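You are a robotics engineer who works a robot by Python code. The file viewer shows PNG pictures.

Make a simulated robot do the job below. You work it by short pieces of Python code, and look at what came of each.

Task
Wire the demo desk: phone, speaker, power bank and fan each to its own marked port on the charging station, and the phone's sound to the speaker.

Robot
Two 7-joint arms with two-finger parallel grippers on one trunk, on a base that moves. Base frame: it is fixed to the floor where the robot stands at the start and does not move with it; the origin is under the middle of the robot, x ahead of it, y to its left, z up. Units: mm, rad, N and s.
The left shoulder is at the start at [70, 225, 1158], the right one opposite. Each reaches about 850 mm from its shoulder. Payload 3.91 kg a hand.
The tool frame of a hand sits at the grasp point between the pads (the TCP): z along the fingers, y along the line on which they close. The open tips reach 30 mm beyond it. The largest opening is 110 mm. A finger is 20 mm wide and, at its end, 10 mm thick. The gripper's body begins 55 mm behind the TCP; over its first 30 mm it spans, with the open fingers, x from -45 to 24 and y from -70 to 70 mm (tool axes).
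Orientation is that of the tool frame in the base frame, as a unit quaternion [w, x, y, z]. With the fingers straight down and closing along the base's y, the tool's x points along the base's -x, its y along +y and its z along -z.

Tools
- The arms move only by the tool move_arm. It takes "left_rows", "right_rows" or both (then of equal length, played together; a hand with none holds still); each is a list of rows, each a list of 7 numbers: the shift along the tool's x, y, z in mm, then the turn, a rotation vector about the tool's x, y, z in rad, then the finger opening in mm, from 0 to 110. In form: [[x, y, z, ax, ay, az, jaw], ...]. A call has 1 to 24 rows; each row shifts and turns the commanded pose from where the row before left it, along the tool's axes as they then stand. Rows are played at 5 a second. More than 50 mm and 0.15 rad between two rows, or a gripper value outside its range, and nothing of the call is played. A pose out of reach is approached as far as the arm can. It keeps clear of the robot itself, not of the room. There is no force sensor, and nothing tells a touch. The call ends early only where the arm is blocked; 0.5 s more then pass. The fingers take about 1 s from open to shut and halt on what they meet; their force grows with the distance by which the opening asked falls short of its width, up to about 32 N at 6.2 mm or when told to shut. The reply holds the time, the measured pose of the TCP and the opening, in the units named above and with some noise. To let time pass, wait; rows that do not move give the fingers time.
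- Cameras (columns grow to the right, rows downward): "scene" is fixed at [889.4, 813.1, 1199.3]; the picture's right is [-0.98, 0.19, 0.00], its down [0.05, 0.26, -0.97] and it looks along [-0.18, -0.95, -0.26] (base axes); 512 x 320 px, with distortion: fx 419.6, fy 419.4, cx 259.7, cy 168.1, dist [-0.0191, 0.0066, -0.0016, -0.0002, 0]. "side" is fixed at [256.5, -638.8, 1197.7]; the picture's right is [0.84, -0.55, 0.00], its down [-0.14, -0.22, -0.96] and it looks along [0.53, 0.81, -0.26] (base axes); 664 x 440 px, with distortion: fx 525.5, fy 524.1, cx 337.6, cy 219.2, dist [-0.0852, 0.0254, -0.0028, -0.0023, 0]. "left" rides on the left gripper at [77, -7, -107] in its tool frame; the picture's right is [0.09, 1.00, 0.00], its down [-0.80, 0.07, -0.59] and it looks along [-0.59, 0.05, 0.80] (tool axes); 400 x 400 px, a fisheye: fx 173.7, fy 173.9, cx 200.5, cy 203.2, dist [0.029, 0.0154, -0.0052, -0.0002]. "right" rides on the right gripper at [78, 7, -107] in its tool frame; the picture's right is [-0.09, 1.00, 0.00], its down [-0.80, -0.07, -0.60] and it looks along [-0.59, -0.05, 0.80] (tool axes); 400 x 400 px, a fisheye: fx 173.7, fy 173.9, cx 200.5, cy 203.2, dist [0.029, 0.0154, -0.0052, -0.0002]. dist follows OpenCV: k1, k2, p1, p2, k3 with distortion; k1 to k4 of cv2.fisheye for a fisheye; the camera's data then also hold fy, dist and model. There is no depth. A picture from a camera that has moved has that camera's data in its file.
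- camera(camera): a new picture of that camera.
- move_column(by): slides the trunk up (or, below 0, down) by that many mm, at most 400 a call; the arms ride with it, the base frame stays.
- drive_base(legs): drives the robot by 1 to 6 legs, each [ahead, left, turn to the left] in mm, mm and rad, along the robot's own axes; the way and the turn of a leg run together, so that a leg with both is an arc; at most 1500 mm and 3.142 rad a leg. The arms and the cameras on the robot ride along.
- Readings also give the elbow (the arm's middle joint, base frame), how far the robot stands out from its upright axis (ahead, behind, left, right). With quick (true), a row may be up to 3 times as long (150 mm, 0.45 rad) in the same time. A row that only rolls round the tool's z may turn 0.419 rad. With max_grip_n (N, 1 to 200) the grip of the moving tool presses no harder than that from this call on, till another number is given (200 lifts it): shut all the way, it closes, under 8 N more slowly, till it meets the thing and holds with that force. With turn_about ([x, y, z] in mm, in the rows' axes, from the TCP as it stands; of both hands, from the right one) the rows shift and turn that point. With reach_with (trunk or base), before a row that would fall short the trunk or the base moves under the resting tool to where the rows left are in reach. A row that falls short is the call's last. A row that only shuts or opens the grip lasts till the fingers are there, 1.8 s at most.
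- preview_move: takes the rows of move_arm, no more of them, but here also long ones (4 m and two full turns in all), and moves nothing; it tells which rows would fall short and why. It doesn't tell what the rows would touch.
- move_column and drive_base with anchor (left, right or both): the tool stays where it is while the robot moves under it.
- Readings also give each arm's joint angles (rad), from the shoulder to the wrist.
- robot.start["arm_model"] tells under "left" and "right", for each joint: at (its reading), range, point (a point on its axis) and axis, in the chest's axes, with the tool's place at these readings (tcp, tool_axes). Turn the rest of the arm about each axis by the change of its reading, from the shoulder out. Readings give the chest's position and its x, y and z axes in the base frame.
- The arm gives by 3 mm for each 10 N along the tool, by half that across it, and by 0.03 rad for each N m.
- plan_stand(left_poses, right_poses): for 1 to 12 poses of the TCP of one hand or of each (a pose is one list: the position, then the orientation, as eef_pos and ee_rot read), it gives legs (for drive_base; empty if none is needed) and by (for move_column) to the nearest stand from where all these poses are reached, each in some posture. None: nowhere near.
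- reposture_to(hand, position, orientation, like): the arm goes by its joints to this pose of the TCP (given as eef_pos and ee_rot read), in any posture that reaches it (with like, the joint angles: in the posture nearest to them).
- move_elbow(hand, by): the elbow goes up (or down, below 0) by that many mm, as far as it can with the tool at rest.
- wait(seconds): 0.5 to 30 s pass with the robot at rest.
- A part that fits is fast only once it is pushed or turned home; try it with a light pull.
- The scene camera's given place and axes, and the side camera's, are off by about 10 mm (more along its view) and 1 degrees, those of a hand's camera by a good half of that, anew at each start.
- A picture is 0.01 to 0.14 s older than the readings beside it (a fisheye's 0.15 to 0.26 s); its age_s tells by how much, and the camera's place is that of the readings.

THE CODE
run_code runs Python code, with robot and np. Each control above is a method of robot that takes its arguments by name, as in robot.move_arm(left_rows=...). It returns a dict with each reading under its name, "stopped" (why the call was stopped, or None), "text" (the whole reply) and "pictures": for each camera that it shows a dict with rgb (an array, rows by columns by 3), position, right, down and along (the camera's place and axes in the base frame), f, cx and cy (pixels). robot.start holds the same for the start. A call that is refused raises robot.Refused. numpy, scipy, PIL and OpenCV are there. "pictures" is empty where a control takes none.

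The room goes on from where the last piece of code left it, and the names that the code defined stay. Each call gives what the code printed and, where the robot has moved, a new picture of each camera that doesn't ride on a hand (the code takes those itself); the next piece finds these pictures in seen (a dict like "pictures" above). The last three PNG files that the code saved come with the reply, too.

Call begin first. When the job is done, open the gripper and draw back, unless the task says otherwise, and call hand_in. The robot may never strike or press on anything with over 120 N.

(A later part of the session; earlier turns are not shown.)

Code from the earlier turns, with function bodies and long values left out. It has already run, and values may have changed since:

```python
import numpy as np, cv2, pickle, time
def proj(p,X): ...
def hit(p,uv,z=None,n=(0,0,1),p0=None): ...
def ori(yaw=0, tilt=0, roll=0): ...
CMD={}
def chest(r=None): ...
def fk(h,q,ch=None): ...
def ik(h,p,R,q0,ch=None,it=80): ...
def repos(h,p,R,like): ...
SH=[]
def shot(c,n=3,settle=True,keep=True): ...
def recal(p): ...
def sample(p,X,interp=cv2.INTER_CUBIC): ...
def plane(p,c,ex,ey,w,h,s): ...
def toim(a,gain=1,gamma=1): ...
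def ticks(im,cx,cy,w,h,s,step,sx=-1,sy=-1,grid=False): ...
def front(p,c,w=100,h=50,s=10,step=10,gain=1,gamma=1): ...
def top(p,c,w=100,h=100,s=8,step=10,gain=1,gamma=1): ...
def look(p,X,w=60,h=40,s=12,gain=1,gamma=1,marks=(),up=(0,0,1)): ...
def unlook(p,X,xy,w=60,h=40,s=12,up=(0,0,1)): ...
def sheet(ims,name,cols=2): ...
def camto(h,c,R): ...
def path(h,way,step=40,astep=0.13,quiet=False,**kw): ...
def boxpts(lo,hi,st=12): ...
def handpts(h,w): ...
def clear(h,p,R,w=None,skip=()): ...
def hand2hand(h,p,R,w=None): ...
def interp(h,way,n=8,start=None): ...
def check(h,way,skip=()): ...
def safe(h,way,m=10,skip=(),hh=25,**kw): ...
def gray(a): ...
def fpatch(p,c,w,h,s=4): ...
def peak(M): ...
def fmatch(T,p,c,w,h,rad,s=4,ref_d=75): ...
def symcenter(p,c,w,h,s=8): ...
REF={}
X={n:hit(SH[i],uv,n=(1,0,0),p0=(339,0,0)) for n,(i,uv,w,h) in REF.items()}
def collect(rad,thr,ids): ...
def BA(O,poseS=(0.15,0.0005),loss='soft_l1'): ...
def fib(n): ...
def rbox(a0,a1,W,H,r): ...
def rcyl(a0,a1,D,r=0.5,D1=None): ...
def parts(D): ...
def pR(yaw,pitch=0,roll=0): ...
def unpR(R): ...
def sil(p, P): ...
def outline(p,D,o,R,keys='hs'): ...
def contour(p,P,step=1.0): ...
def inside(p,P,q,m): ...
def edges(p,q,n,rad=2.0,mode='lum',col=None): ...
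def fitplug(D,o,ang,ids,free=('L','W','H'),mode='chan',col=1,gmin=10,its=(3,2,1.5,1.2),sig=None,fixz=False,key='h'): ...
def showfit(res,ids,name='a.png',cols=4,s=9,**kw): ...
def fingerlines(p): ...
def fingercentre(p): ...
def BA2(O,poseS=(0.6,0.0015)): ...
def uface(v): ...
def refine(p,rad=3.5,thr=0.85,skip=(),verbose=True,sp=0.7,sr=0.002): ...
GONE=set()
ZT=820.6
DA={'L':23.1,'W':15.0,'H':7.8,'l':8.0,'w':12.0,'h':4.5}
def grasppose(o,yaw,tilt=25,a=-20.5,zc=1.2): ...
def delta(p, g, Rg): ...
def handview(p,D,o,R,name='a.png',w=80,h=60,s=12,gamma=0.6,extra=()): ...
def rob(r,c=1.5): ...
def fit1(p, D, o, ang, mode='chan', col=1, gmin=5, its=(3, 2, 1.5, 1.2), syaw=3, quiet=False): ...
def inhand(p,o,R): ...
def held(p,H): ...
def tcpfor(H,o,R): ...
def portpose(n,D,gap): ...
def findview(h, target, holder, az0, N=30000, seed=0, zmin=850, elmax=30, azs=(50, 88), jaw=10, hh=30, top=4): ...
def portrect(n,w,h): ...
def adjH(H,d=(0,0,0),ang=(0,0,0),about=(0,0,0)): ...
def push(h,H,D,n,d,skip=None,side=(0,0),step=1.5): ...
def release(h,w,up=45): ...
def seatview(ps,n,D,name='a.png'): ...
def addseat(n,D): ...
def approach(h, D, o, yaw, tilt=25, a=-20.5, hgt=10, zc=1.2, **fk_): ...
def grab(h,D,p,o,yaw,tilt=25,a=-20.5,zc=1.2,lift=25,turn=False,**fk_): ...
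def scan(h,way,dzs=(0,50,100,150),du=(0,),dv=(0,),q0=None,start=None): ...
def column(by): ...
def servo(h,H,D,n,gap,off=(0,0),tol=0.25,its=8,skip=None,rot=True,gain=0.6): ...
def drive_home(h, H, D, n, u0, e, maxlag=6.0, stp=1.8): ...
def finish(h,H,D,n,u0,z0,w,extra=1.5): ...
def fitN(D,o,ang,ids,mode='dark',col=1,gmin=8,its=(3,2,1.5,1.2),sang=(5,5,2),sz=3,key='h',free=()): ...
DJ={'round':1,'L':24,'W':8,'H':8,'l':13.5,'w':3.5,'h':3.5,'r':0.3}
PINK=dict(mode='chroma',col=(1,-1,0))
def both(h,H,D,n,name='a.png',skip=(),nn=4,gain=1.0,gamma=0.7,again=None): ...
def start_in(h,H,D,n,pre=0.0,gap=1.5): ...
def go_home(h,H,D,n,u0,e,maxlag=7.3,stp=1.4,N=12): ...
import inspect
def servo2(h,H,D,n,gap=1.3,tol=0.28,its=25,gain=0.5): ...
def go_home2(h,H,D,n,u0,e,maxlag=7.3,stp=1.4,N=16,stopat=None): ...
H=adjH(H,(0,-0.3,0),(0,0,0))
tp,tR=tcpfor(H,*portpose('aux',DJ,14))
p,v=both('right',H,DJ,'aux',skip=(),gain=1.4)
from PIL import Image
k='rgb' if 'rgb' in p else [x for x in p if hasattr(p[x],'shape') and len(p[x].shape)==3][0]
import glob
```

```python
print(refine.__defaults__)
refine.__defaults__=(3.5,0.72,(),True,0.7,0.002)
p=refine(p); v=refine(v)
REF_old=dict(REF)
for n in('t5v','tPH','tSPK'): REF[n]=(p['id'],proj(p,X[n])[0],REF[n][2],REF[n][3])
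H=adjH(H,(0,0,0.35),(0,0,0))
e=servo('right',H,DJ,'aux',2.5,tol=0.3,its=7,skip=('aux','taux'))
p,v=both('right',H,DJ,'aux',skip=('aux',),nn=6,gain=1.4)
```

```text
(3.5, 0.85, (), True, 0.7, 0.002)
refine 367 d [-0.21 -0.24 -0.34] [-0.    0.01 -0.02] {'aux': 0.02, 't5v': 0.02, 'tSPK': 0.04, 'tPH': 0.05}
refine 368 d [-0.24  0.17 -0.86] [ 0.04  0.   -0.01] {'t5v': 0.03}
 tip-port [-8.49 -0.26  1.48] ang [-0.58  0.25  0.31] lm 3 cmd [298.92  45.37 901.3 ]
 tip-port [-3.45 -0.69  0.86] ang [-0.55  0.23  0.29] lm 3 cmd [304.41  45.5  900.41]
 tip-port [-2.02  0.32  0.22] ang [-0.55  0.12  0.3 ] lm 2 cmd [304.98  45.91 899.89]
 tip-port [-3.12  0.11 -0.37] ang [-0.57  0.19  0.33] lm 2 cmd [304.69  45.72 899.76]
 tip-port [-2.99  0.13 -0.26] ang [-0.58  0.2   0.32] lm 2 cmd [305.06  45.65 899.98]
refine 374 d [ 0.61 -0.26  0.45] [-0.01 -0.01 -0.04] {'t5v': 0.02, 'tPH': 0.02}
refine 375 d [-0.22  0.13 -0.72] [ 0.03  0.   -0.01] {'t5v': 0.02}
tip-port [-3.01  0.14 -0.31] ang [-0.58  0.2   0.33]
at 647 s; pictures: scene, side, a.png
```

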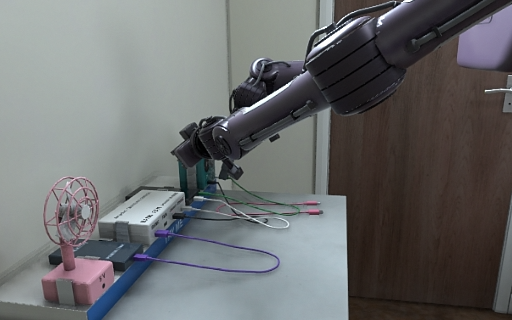

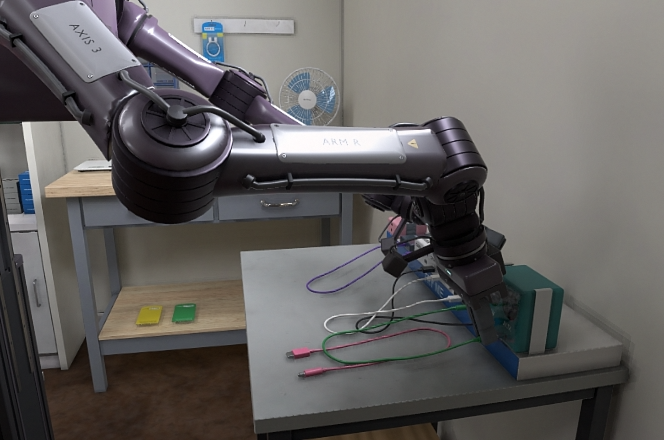

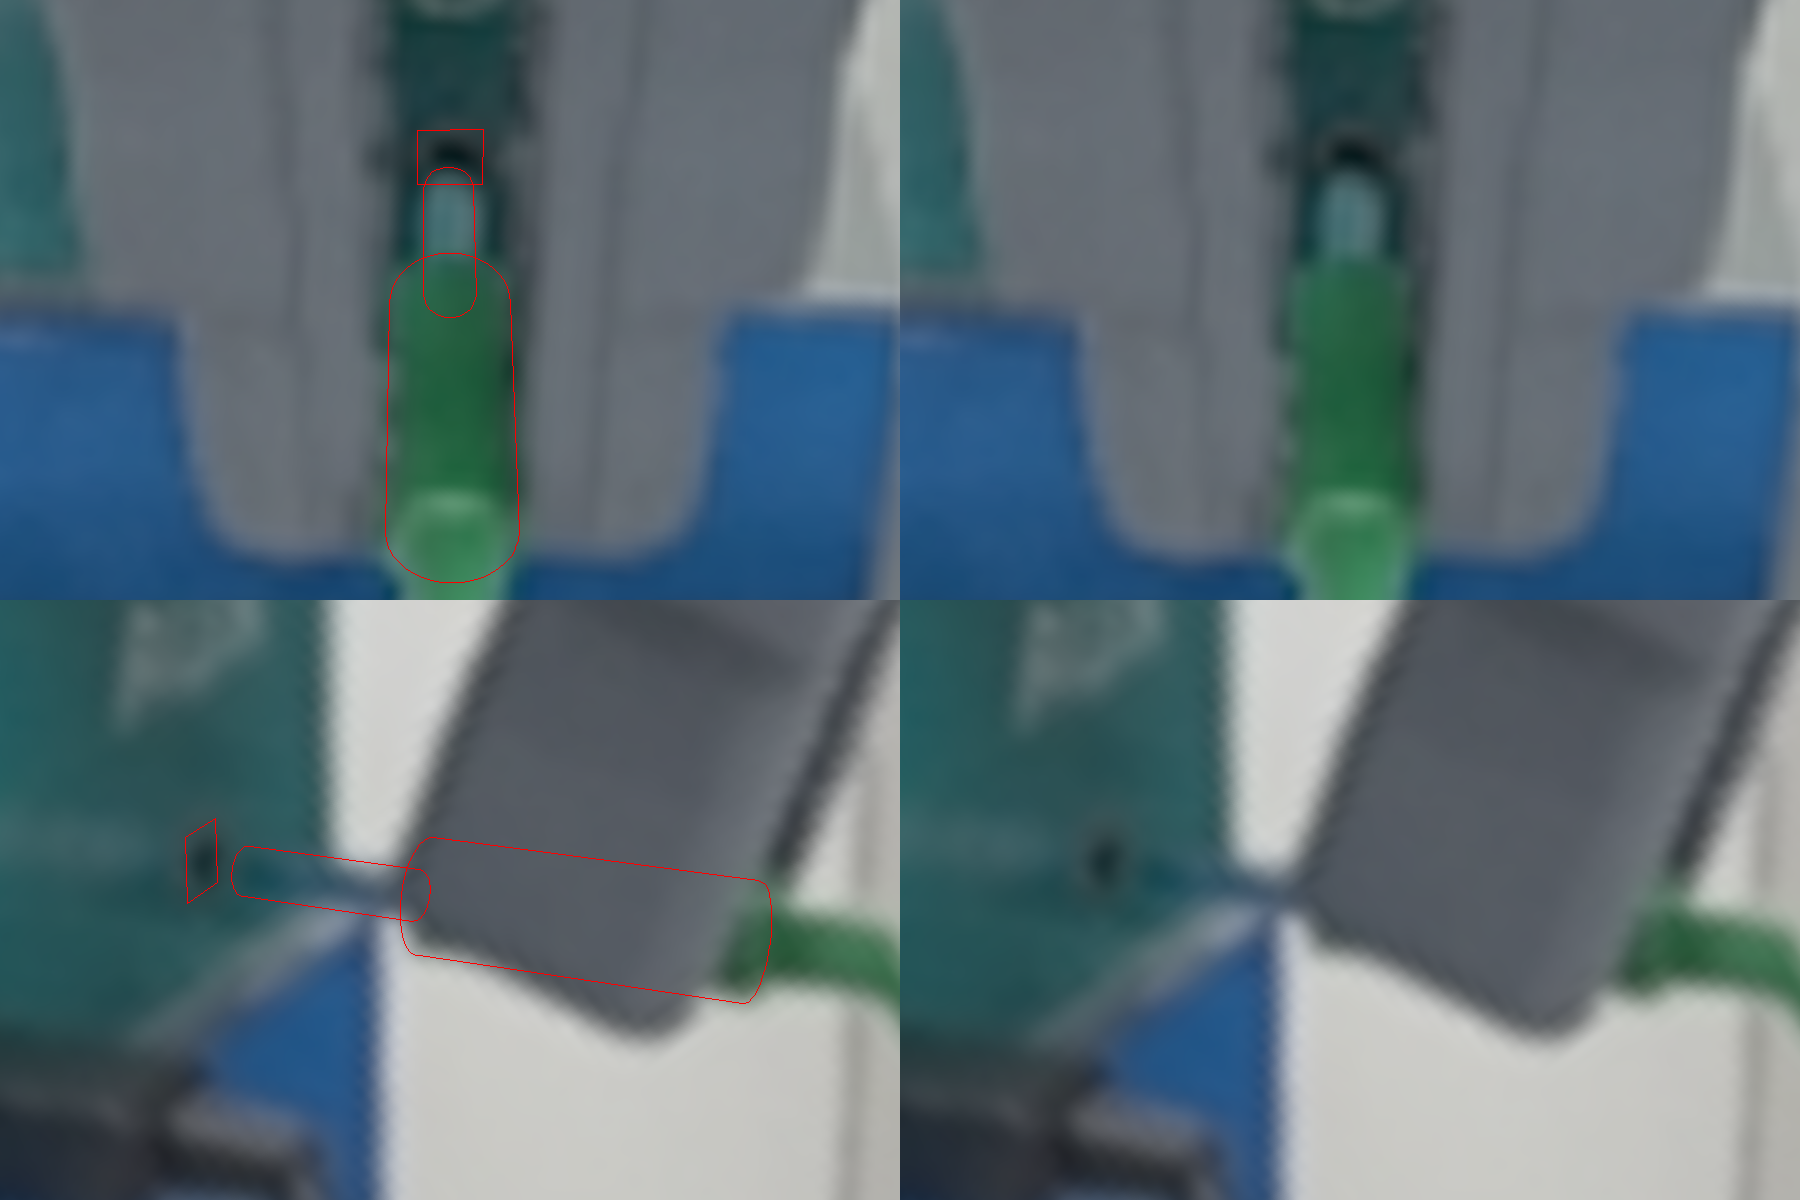

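```python
u0=CMD['right'][0][0]+3.0; SK=('aux','taux')
e=push('right',H,DJ,'aux',2.0,side=(-0.05,0.0),skip=SK)
for k in range(7):
    e=push('right',H,DJ,'aux',1.4,side=(float(np.clip(-0.4*e[1],-.25,.25)),float(np.clip(-0.4*(e[2]+0.1),-.3,.3))),skip=SK)
    lag=CMD['right'][0][0]-u0-e[0]; print('lag',lag)
    if lag>3.2 or e[0]>7: break
p,v=both('right',H,DJ,'aux',skip=SK,nn=4,gain=1.4)
```

```text
push 2.0 tip-port [0.04 0.32 0.11] ang [-0.51  0.29  0.3 ] lm 2 cmd [307.06  45.59 899.98] read-cmd [ 0.19 -2.55 -3.38] w 7.0
 push 1.4 tip-port [1.04 0.15 0.5 ] ang [-0.49  0.24  0.31] lm 2 cmd [308.46  45.45 899.9 ] read-cmd [-0.6  -1.52 -2.8 ] w 7.0
lag -0.6411665929020605
 push 1.4 tip-port [ 2.17 -0.05  0.04] ang [-0.53  0.2   0.26] lm 2 cmd [309.86  45.38 899.66] read-cmd [-0.35  0.08 -4.06] w 7.0
lag -0.3671072061365659
 push 1.4 tip-port [ 2.82 -0.15  0.09] ang [-0.63  0.23  0.27] lm 2 cmd [311.26  45.39 899.6 ] read-cmd [-1.24 -1.99 -3.  ] w 7.0
lag 0.37617235807616733
 push 1.4 tip-port [ 3.22 -0.21  0.17] ang [-0.62  0.17  0.25] lm 2 cmd [312.66  45.45 899.53] read-cmd [-2.18 -1.86 -2.83] w 7.0
lag 1.3784619937536688
 push 1.4 tip-port [ 4.57 -0.03 -0.02] ang [-0.56 -0.05  0.22] lm 2 cmd [314.06  45.53 899.42] read-cmd [-2.69 -0.93 -3.02] w 7.0
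lag 1.428428890522916
 push 1.4 tip-port [ 7.58  0.01 -0.21] ang [-0.46  0.14  0.31] lm 2 cmd [315.46  45.53 899.39] read-cmd [-0.26 -1.87 -2.39] w 7.0
lag -0.17825771632398357
refine 383 d [-0.04  0.26  0.55] [-0.03 -0.01  0.06] {'t5v': 0.04, 'tPH': 0.03}
refine 384 d [-0.19  0.17 -0.77] [ 0.03  0.   -0.01] {'t5v': 0.02}
tip-port [ 7.6   0.02 -0.22] ang [-0.46  0.15  0.32]
at 655 s; pictures: scene, side, a.png
```

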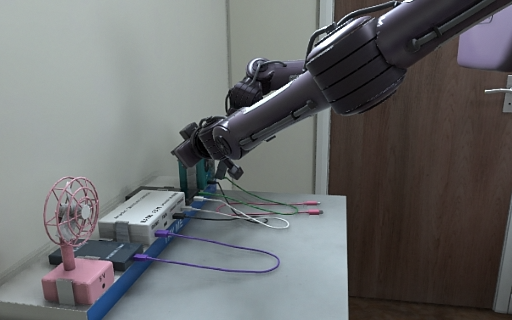

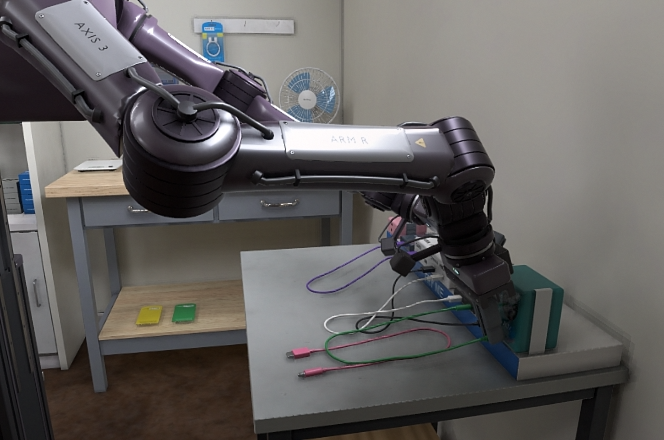

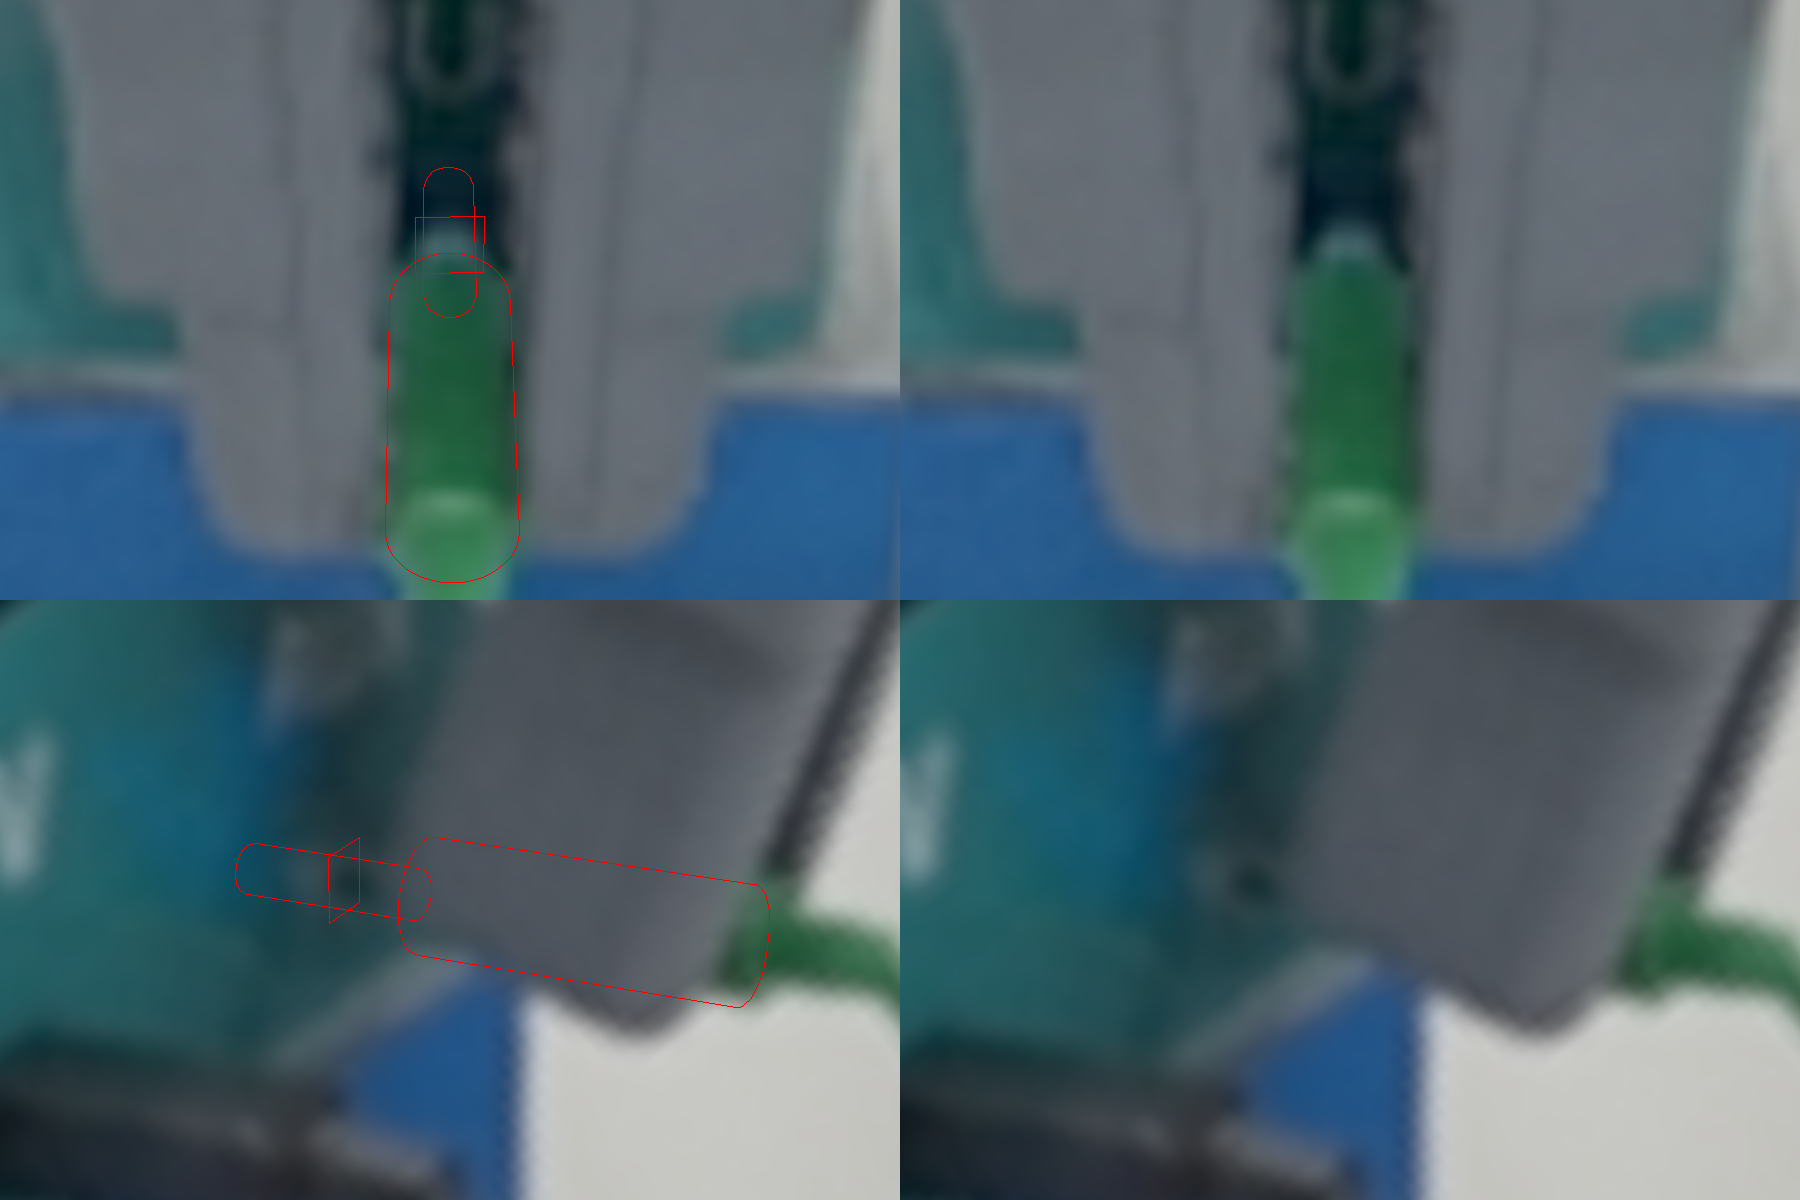

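```python
for k in range(10):
    last=e[0]
    e=push('right',H,DJ,'aux',1.3,side=(float(np.clip(-0.3*e[1],-.15,.15)),float(np.clip(-0.6*(e[2]+0.15),-.4,.4))),skip=SK)
    lag=CMD['right'][0][0]-u0-e[0]; print('lag',lag)
    if lag>6.5 or e[0]>13.0: break
p,v=both('right',H,DJ,'aux',skip=SK,nn=4,gain=1.4)
```

```text
push 1.3 tip-port [ 7.59 -0.12  0.06] ang [-0.55  0.08  0.18] lm 2 cmd [316.76  45.52 899.42] read-cmd [-1.15 -1.8  -2.32] w 7.0
lag 1.1066836901526012
 push 1.3 tip-port [ 8.1  -0.13  0.07] ang [-0.57 -0.12  0.12] lm 2 cmd [318.06  45.55 899.3 ] read-cmd [-2.75 -1.62 -3.  ] w 7.0
lag 1.9005526708203426
 push 1.3 tip-port [ 9.15 -0.03 -0.05] ang [-0.45 -0.22  0.11] lm 2 cmd [319.36  45.58 899.17] read-cmd [-2.62 -1.19 -1.67] w 7.0
lag 2.1481669291541525
 push 1.3 tip-port [ 9.36 -0.03 -0.07] ang [-0.45 -0.27  0.1 ] lm 2 cmd [320.66  45.58 899.11] read-cmd [-3.61 -1.17 -1.61] w 7.0
lag 3.238011700048025
 push 1.3 tip-port [10.26  0.01 -0.66] ang [-0.4  -0.37  0.18] lm 2 cmd [321.96  45.58 899.06] read-cmd [-4.61 -0.84 -3.66] w 7.0
lag 3.6447644882601438
right t 660.0 pos [317.35  44.75 895.4 ] ori [-0.34 19.71  0.02] w 7.0 | err [-5.91 -0.82 -3.96] [ 0.02  0.32 -0.01] q [ 0.74  0.53 -0.67  1.07 -1.02 -0.79  1.42]
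 push 1.3 tip-port [10.3   0.02 -0.7 ] ang [-0.39 -0.38  0.17] lm 2 cmd [323.26  45.57 899.36] read-cmd [-5.91 -0.82 -3.96] w 7.0
lag 4.898584737708795
right t 661.1 pos [320.32  43.25 895.3 ] ori [-0.32 19.69  0.13] w 7.0 | err [-4.24 -2.31 -4.39] [0.13 0.34 0.01] q [ 0.75  0.53 -0.67  1.06 -1.02 -0.79  1.42]
 push 1.3 tip-port [13.7   0.12 -0.84] ang [-0.28 -0.32  0.24] lm 2 cmd [324.56  45.56 899.69] read-cmd [-4.24 -2.31 -4.39] w 7.0
lag 2.803234901474818
refine 392 d [-0.19 -0.3  -0.45] [-0.01  0.01  0.  ] {'t5v': 0.02, 'tPH': 0.0}
refine 393 d [-0.19  0.16 -0.74] [ 0.03  0.   -0.01] {'t5v': 0.02}
tip-port [13.69  0.12 -0.84] ang [-0.29 -0.31  0.24]
at 662 s; pictures: scene, side, a.png
```

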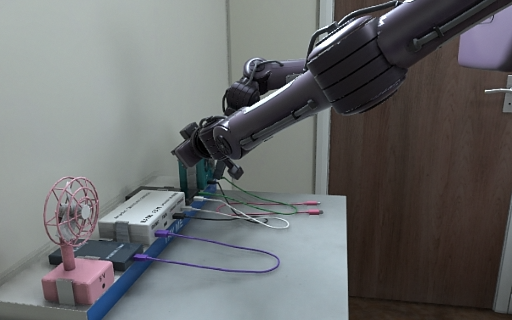

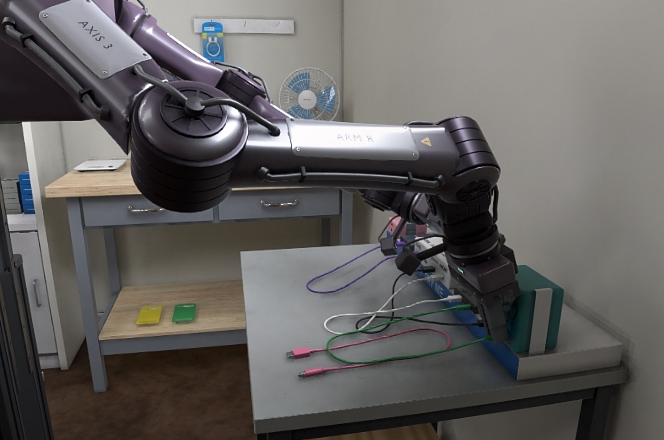

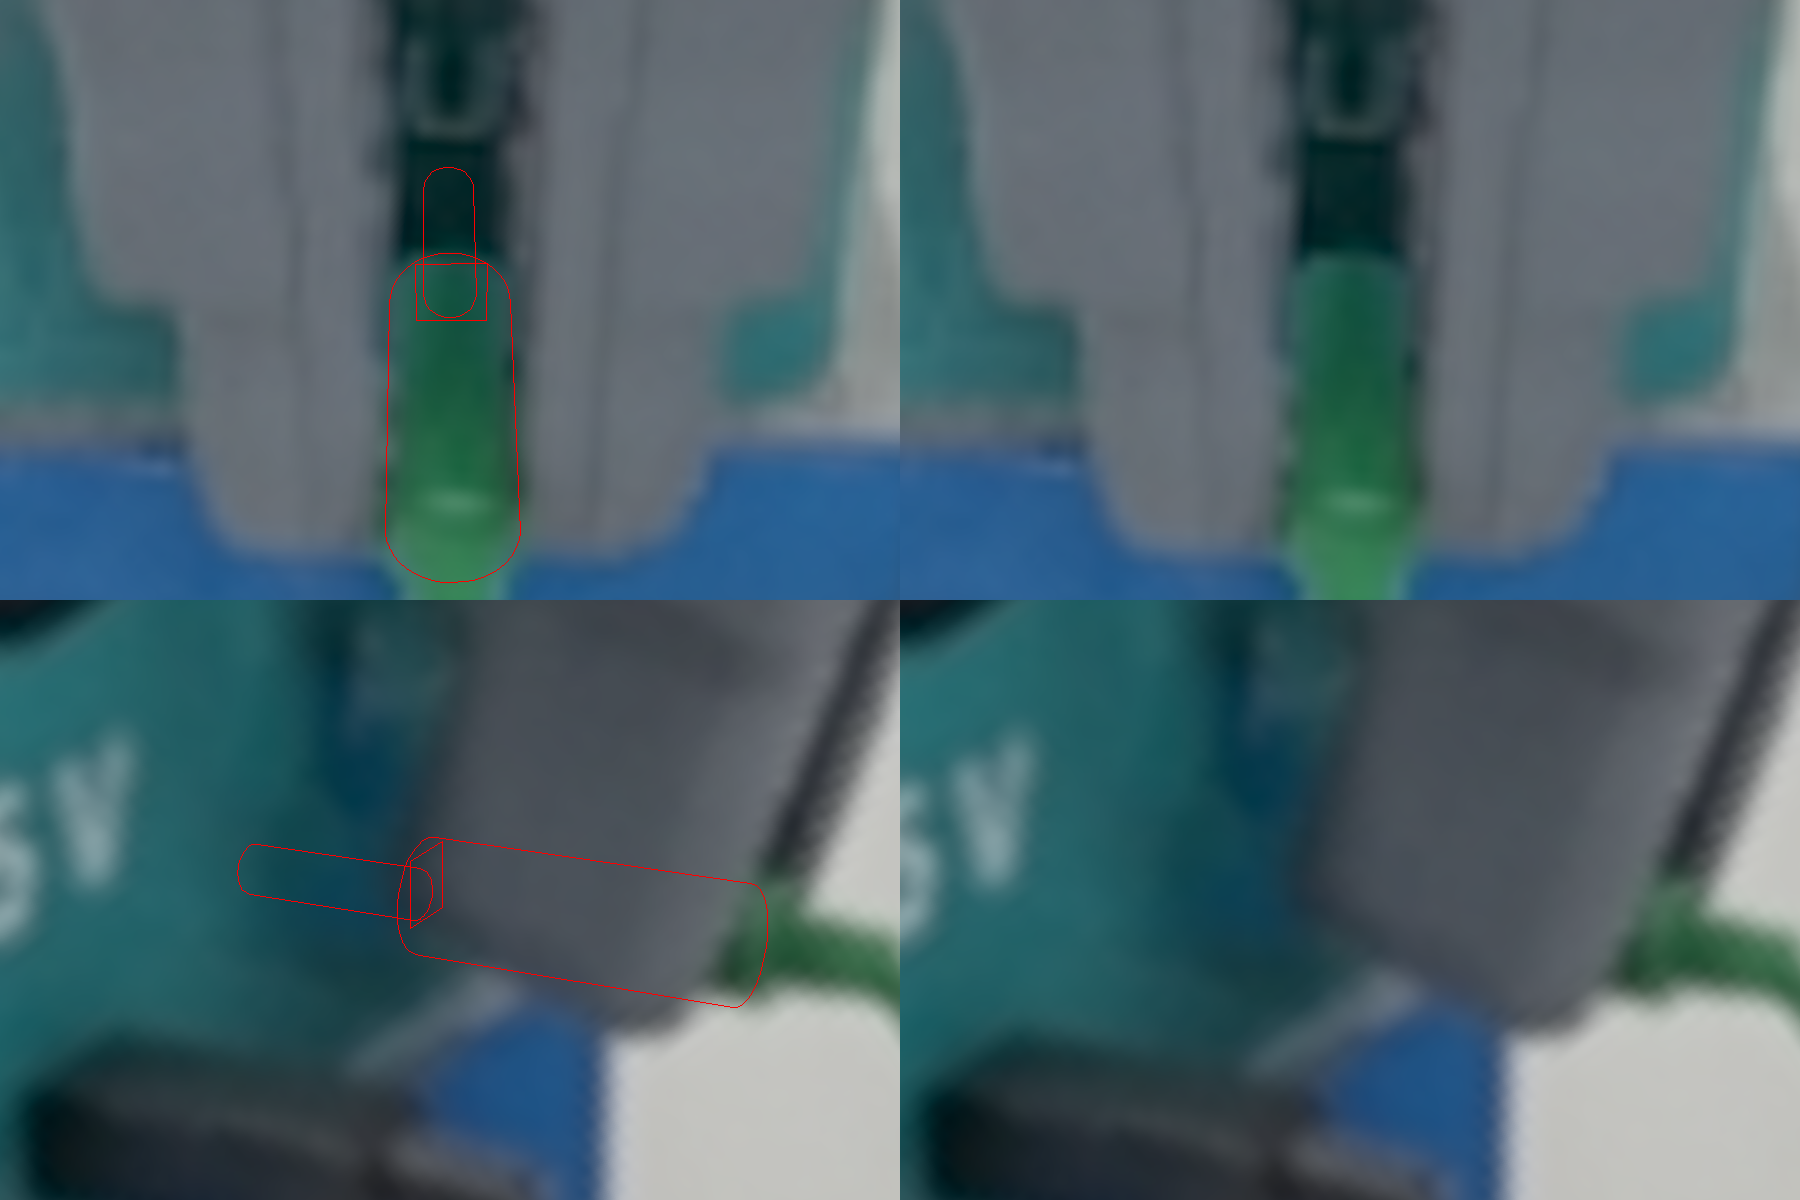

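```python
for k in range(5):
    last=e[0]
    e=push('right',H,DJ,'aux',1.2,side=(0,0.1 if e[2]<-0.6 else 0),skip=SK)
    lag=CMD['right'][0][0]-u0-e[0]; print('lag',lag)
    if lag>5.5: break
p,v=both('right',H,DJ,'aux',name='b.png',skip=SK,nn=4,gain=1.4)
p,v=finish('right',H,DJ,'aux',u0+0.3,899.3,17,extra=0.01)
```

```text
push 1.2 tip-port [13.95 -0.16 -0.42] ang [-0.4  -0.42  0.16] lm 2 cmd [325.76  45.55 899.79] read-cmd [-3.8  -2.07 -3.69] w 7.0
lag 3.7532525053875467
right t 663.5 pos [322.05  43.52 896.1 ] ori [-0.33 19.46  0.09] w 7.0 | err [-4.91 -2.03 -3.69] [0.09 0.56 0.  ] q [ 0.75  0.52 -0.67  1.05 -1.02 -0.79  1.41]
 push 1.2 tip-port [14.15 -0.14 -0.51] ang [-0.35 -0.5   0.16] lm 2 cmd [326.96  45.54 899.79] read-cmd [-4.78 -2.08 -3.59] w 7.0
lag 4.752628286285633
right t 664.5 pos [322.66  43.34 896.7 ] ori [-0.35 19.38 -0.05] w 7.0 | err [-5.5  -2.2  -3.09] [-0.04  0.65 -0.02] q [ 0.76  0.52 -0.67  1.04 -1.02 -0.79  1.41]
 push 1.2 tip-port [14.53  0.01 -0.73] ang [-0.25 -0.73  0.15] lm 2 cmd [328.16  45.54 899.79] read-cmd [-5.5  -2.2  -3.09] w 7.0
lag 5.5708654131361115
refine 397 d [-0.4  -0.43 -0.81] [-0.    0.01 -0.01] {'t5v': 0.03, 'tPH': 0.01}
refine 398 d [ 0.06  0.18 -0.38] [ 0.02 -0.01  0.  ] {'t5v': 0.01}
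tip-port [14.54  0.01 -0.74] ang [-0.25 -0.74  0.14]
right t 665.8 pos [322.66  43.34 896.7 ] ori [-0.47 19.26 -0.05] w 7.0 | err [-5.51 -2.2  -3.09] [-0.04  0.76 -0.14] q [ 0.76  0.52 -0.67  1.04 -1.02 -0.79  1.41]
 push 0.01 tip-port [14.54  0.02 -0.74] ang [-0.25 -0.75  0.14] lm 2 cmd [328.17  45.54 899.79] read-cmd [-5.51 -2.2  -3.09] w 7.0
 push -5.266822029812488 tip-port [13.9  -0.24 -0.29] ang [-0.56 -0.01  0.24] lm 2 cmd [322.9   45.57 899.3 ] read-cmd [-0.55 -2.25 -2.9 ] w 7.0
 push -1.8 tip-port [14.05 -0.16 -0.37] ang [-0.59  0.31  0.34] lm 2 cmd [321.1   45.58 899.6 ] read-cmd [ 1.02 -2.24 -3.4 ] w 7.0
after pull -0.5
refine 402 d [-0.45 -0.48  0.53] [-0.04  0.    0.08] {'t5v': 0.08, 'taux': 0.08, 'tPH': 0.06}
refine 403 d [-0.02 -0.05  0.1 ] [-0.01  0.   -0.  ] {'t5v': 0.0}
at 673 s; pictures: scene, side, b.png, a.png
```

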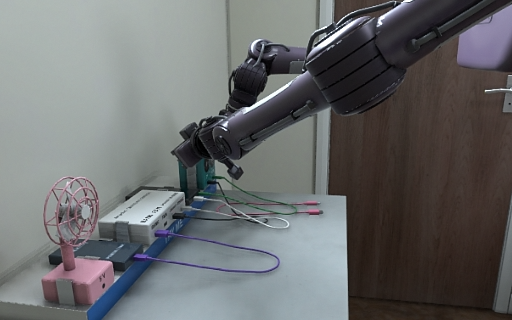

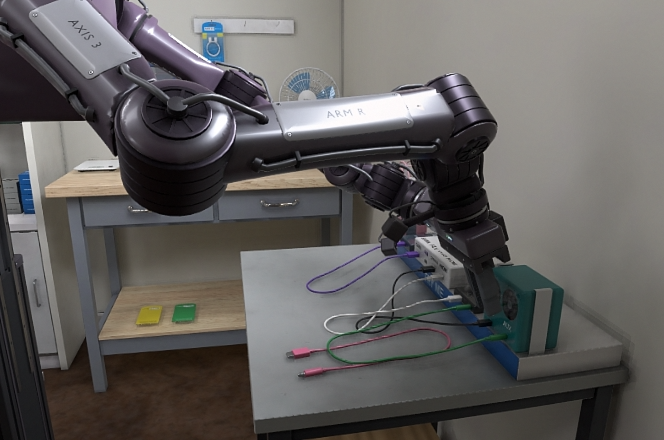

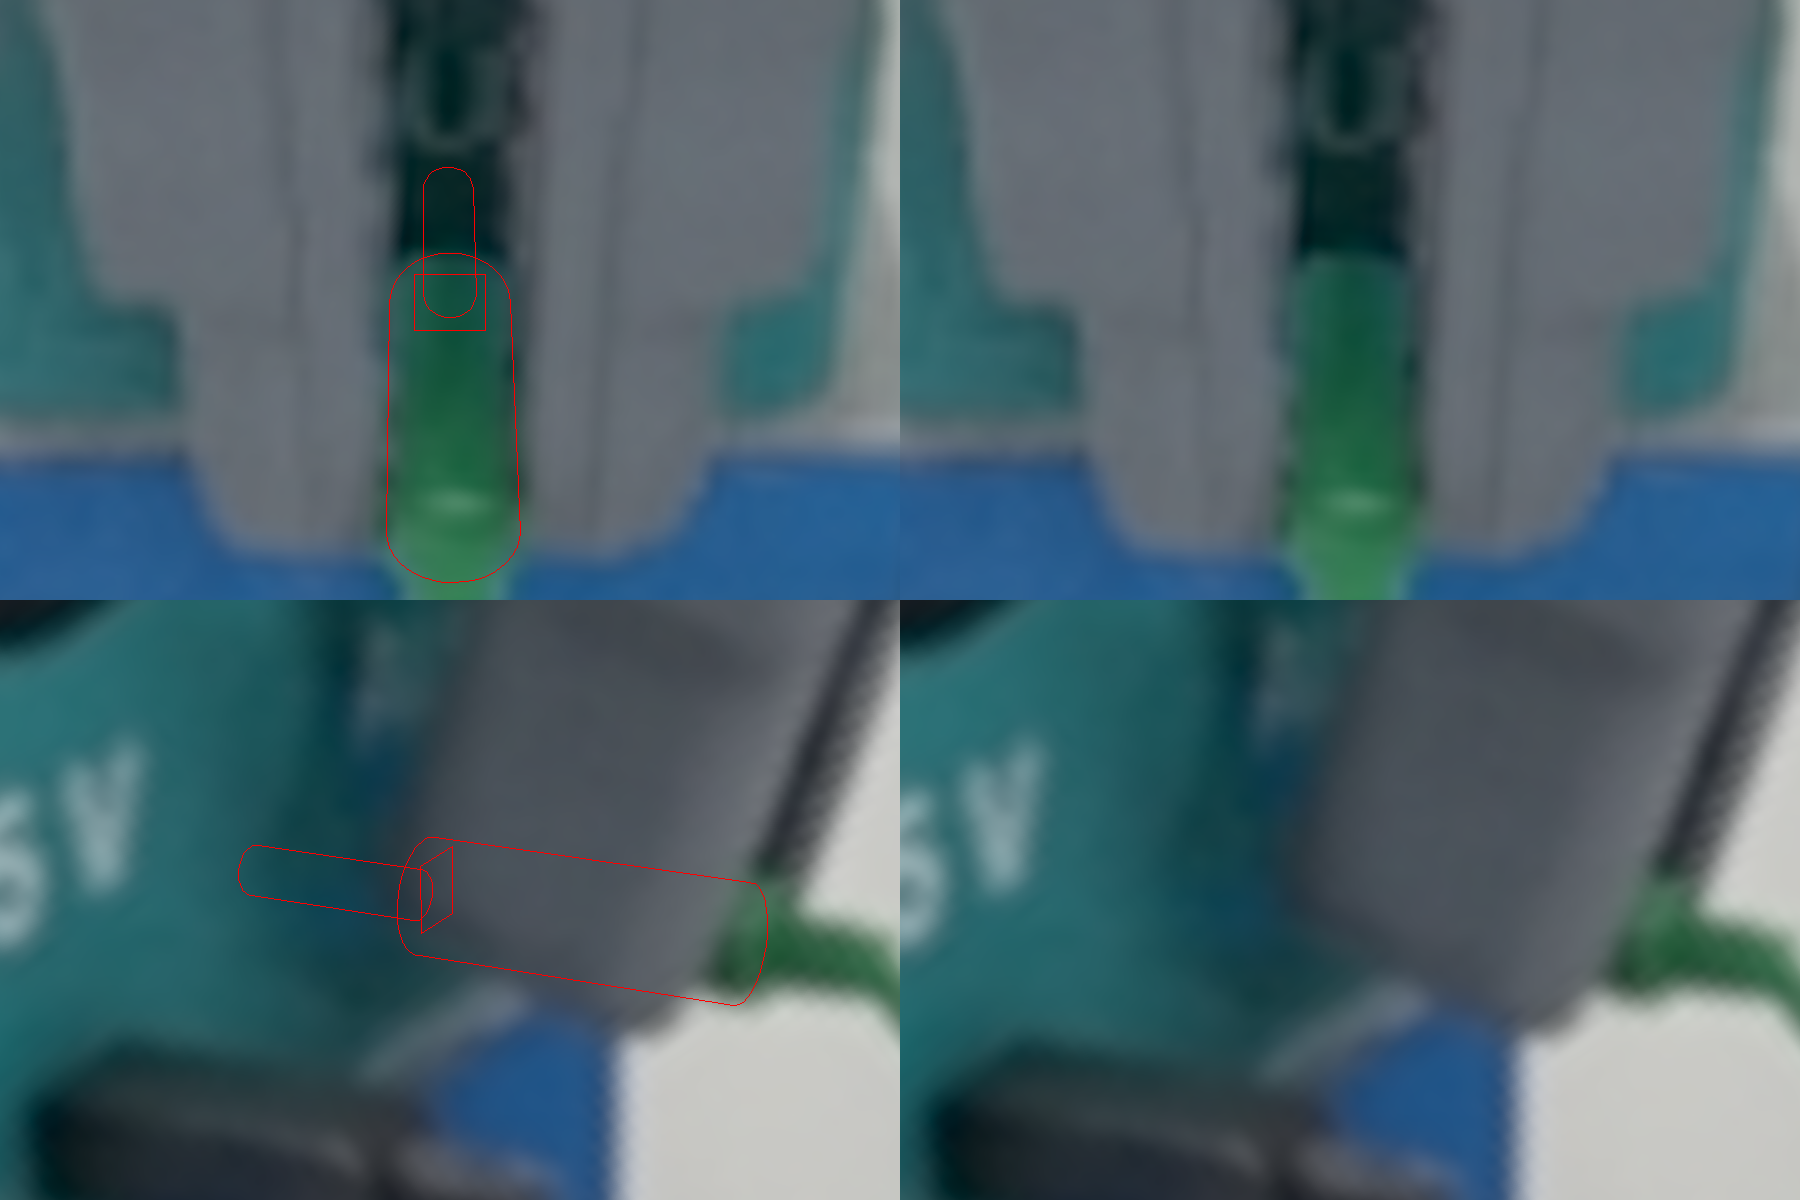

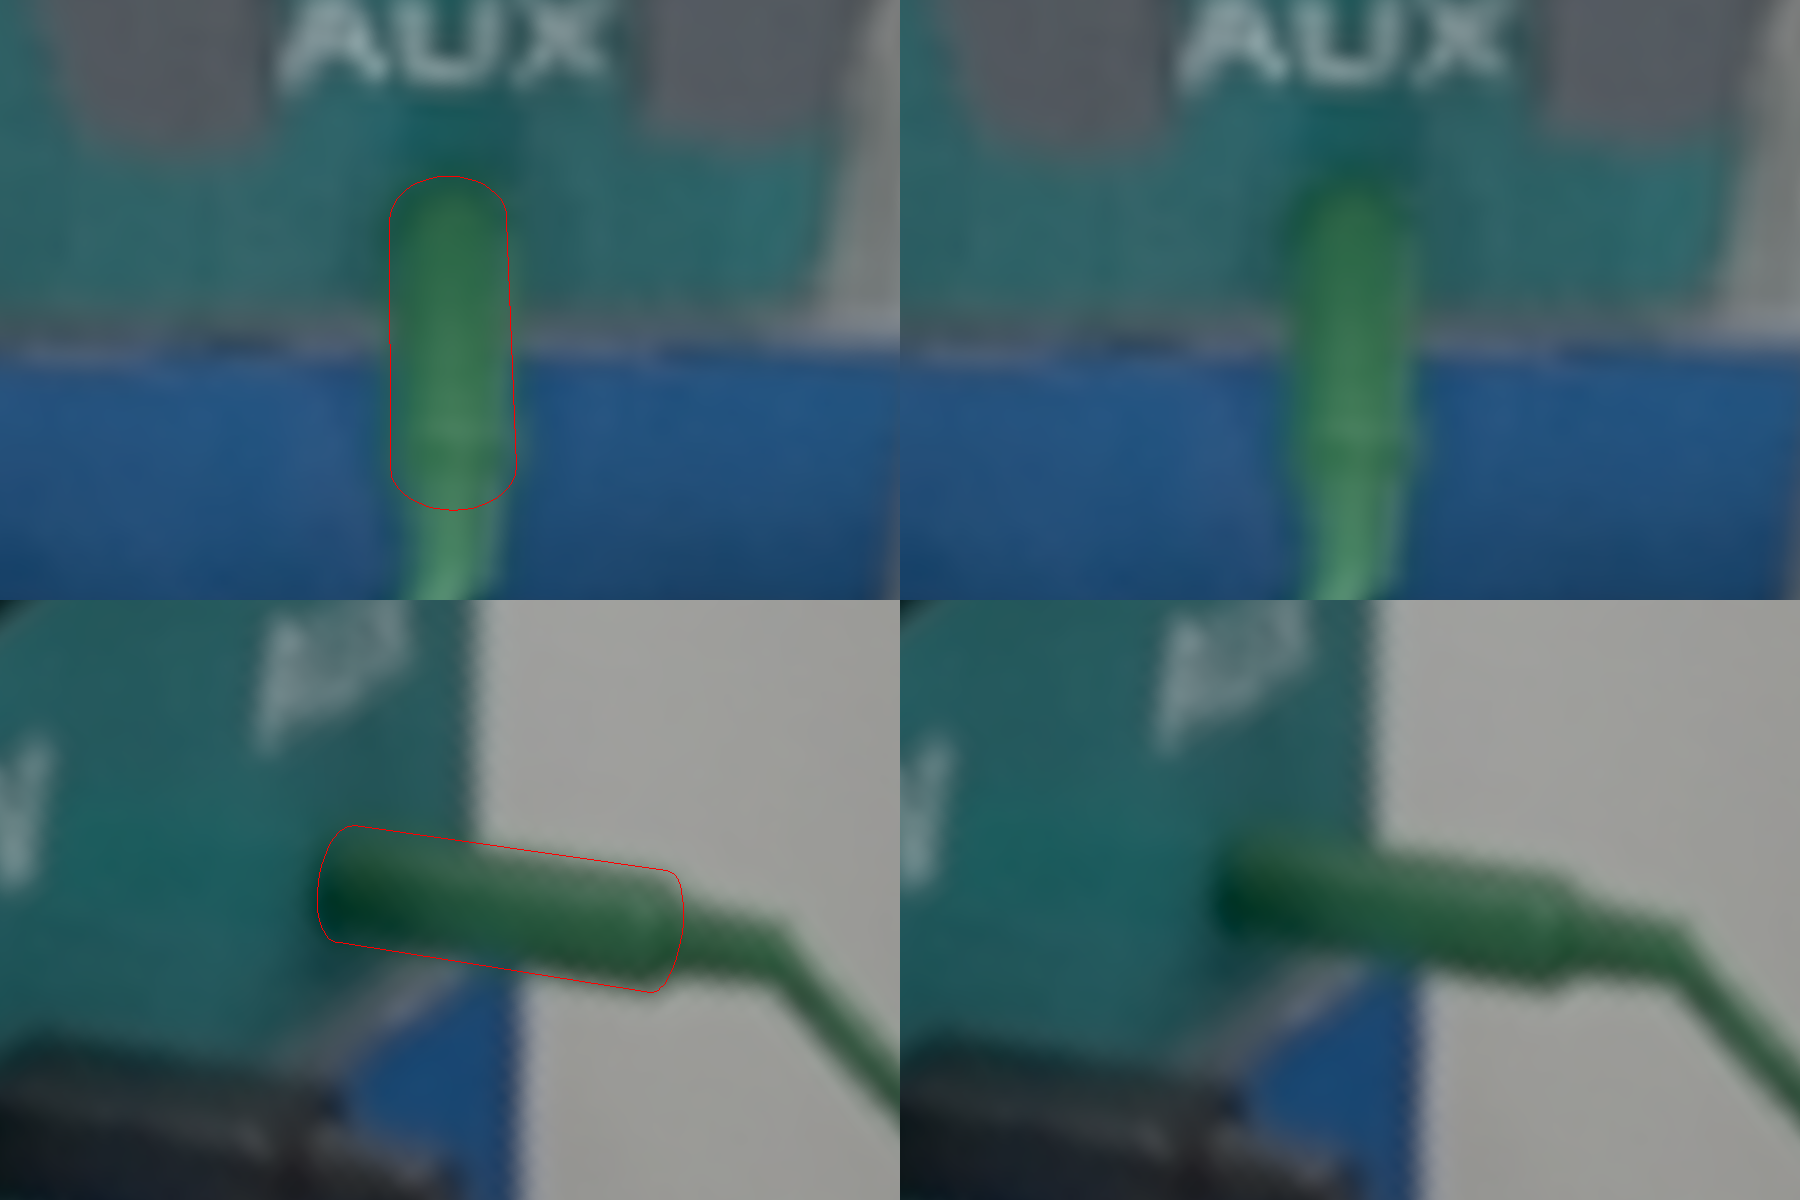

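```python
safe('left',[([290,260,1025],ori(-35,68,-25)),([200,450,1040],ori(-20,55,-10)),([150,600,1060],ori(0,30))],quiet=True)
safe('right',[([250,50,985],ori(0,20)),([190,120,1000],ori(0,5),30)],quiet=True)
for n in('t5v','tPH','tSPK'): REF[n]=REF_old[n]
refine.__defaults__=(3.5,0.8,(),True,0.7,0.002)
p=refine(shot('right',3))
top(p,[170,200,ZT+3],w=480,h=360,s=3.2,step=50).save('b.png')
```

```text
refine 404 d [ 0.13 -0.4   0.21] [-0.02 -0.02 -0.03] {'t5v': 0.03}
at 679 s; pictures: scene, side, b.png
```

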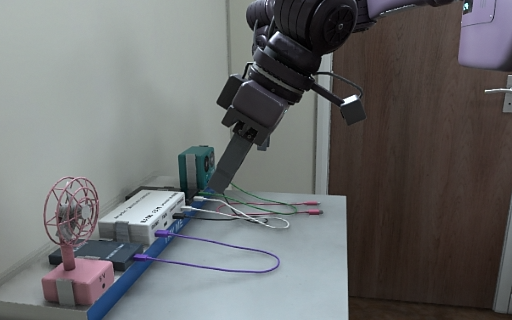

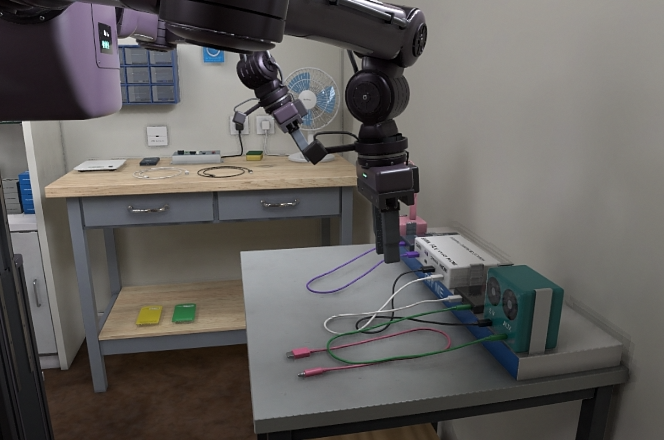

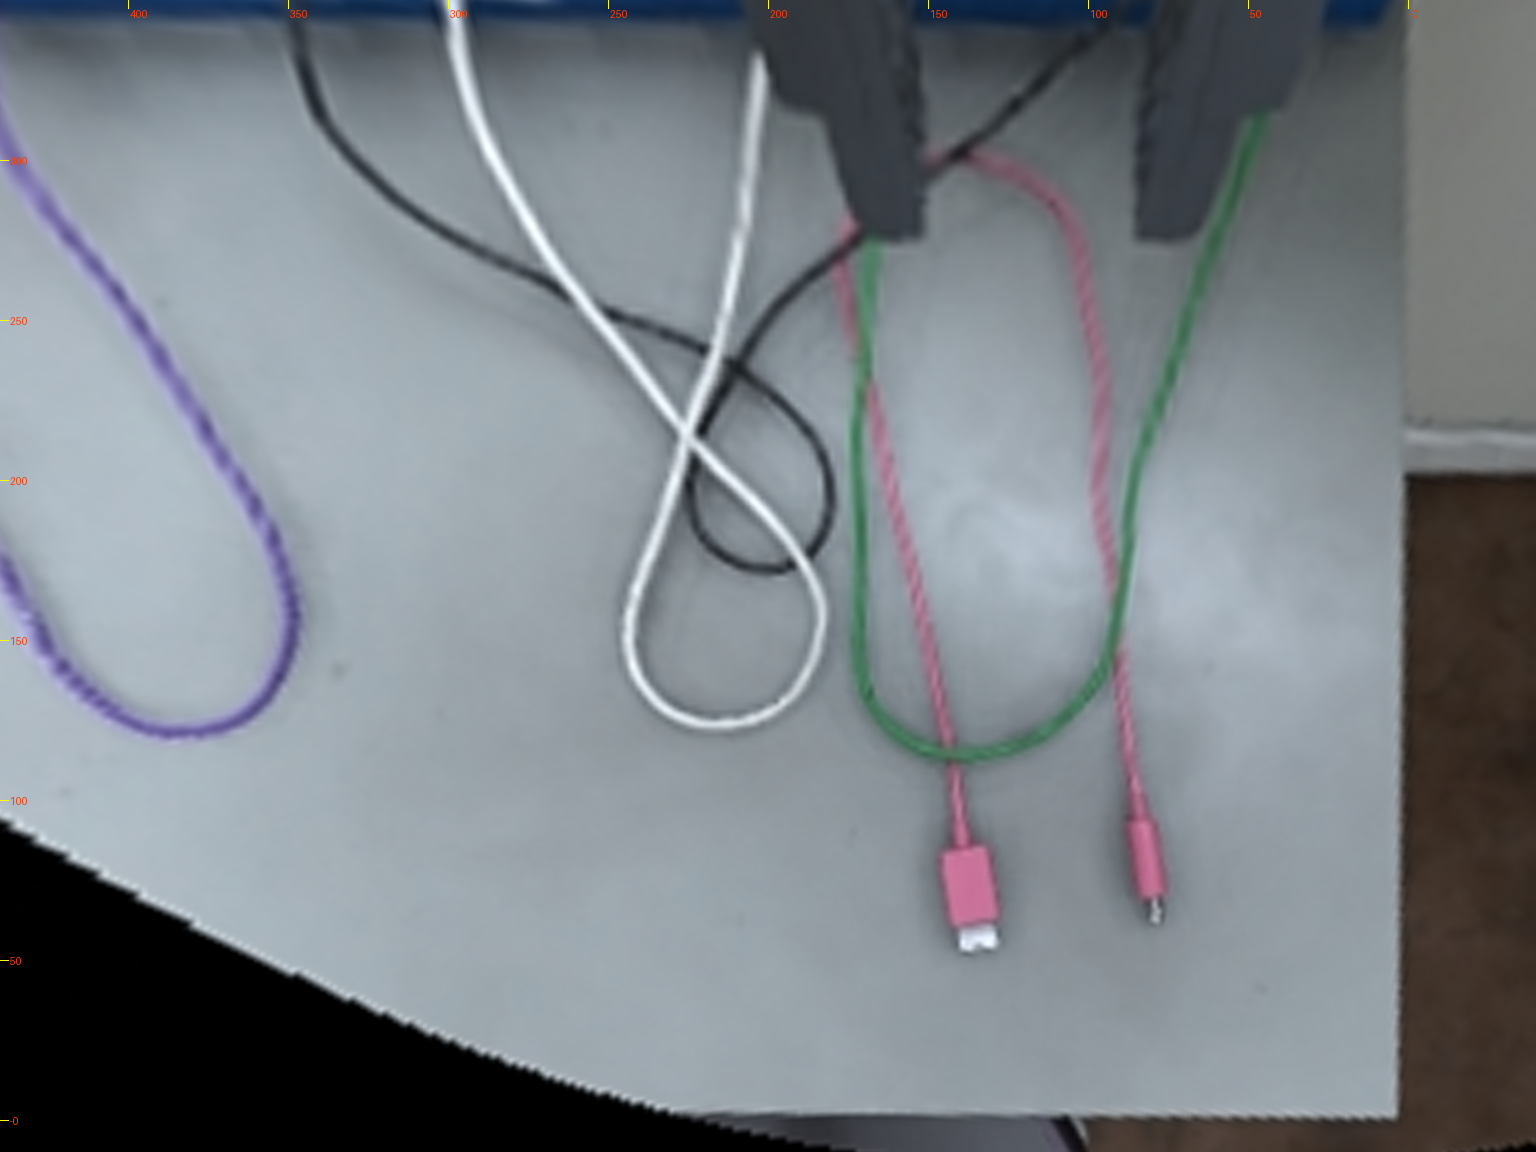

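```python
o,R=fit1(p,DA,np.array([62,135.5,ZT+DA['H']/2-0.6]),(-170.5,0,0),**PINK); yaw=unpR(R)[0]; print(o,yaw,DA)
oA,yA=o.copy(),yaw
c=o-R[:,0]*DA['L']/2; print(c)
for yy in(-90,-105,-120):
    way=[([120,400,1000],ori(0,15)),([c[0],c[1],930],ori(10,0)),([c[0],c[1],851],ori(10,0)),([40,190,865],ori(-45,0)),([40,280,865],ori(-85,0)),([60,380,851],ori(yy,0)),([60,380,920],ori(yy,0)),([60,380,940],ori(0,15)),([60,380,910],ori(yy+180,25)),([60,380,853],ori(yy+180,25)),([200,353,950],ori(0,25))]
    print(yy); scan('left',way,dzs=(0,50,100))
```

```text
fit1 [  61.86  135.1  -171.3     0.05] n 65 med 0.05
[ 61.86 135.1  823.9 ] -171.30052887613544 {'L': 23.1, 'W': 15.0, 'H': 7.8, 'l': 8.0, 'w': 12.0, 'h': 4.5}
[ 73.28 136.84 823.9 ]
-90
left du 0 dv 0 dz 0 err 34.5 margins [0.01 0.   0.04 0.2  0.32 0.36 0.17 0.34 0.   0.09 0.52] min 0.0 elbow z 1034
left du 0 dv 0 dz 50 err 5.4 margins [0.14 0.04 0.06 0.23 0.39 0.48 0.31 0.5  0.06 0.23 0.61] min 0.0 elbow z 1084
left du 0 dv 0 dz 100 err 15.1 margins [0.24 0.05 0.   0.25 0.48 0.56 0.44 0.64 0.2  0.4  0.64] min 0.0 elbow z 1134
-105
left du 0 dv 0 dz 0 err 34.5 margins [0.01 0.   0.04 0.2  0.32 0.36 0.17 0.34 0.01 0.16 0.52] min 0.0 elbow z 1034
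left du 0 dv 0 dz 50 err 5.4 margins [0.14 0.04 0.06 0.23 0.39 0.48 0.31 0.5  0.13 0.3  0.61] min 0.0 elbow z 1084
left du 0 dv 0 dz 100 err 15.1 margins [0.24 0.05 0.   0.25 0.48 0.52 0.44 0.64 0.27 0.46 0.63] min 0.0 elbow z 1134
-120
left du 0 dv 0 dz 0 err 34.5 margins [0.01 0.   0.04 0.2  0.32 0.36 0.17 0.33 0.1  0.25 0.52] min 0.0 elbow z 1034
left du 0 dv 0 dz 50 err 5.4 margins [0.14 0.04 0.06 0.23 0.39 0.48 0.3  0.5  0.22 0.38 0.6 ] min 0.0 elbow z 1084
left du 0 dv 0 dz 100 err 15.1 margins [0.24 0.05 0.   0.25 0.48 0.47 0.44 0.65 0.36 0.55 0.63] min 0.0 elbow z 1134
at 679 s; pictures: none, as the robot has not moved
```

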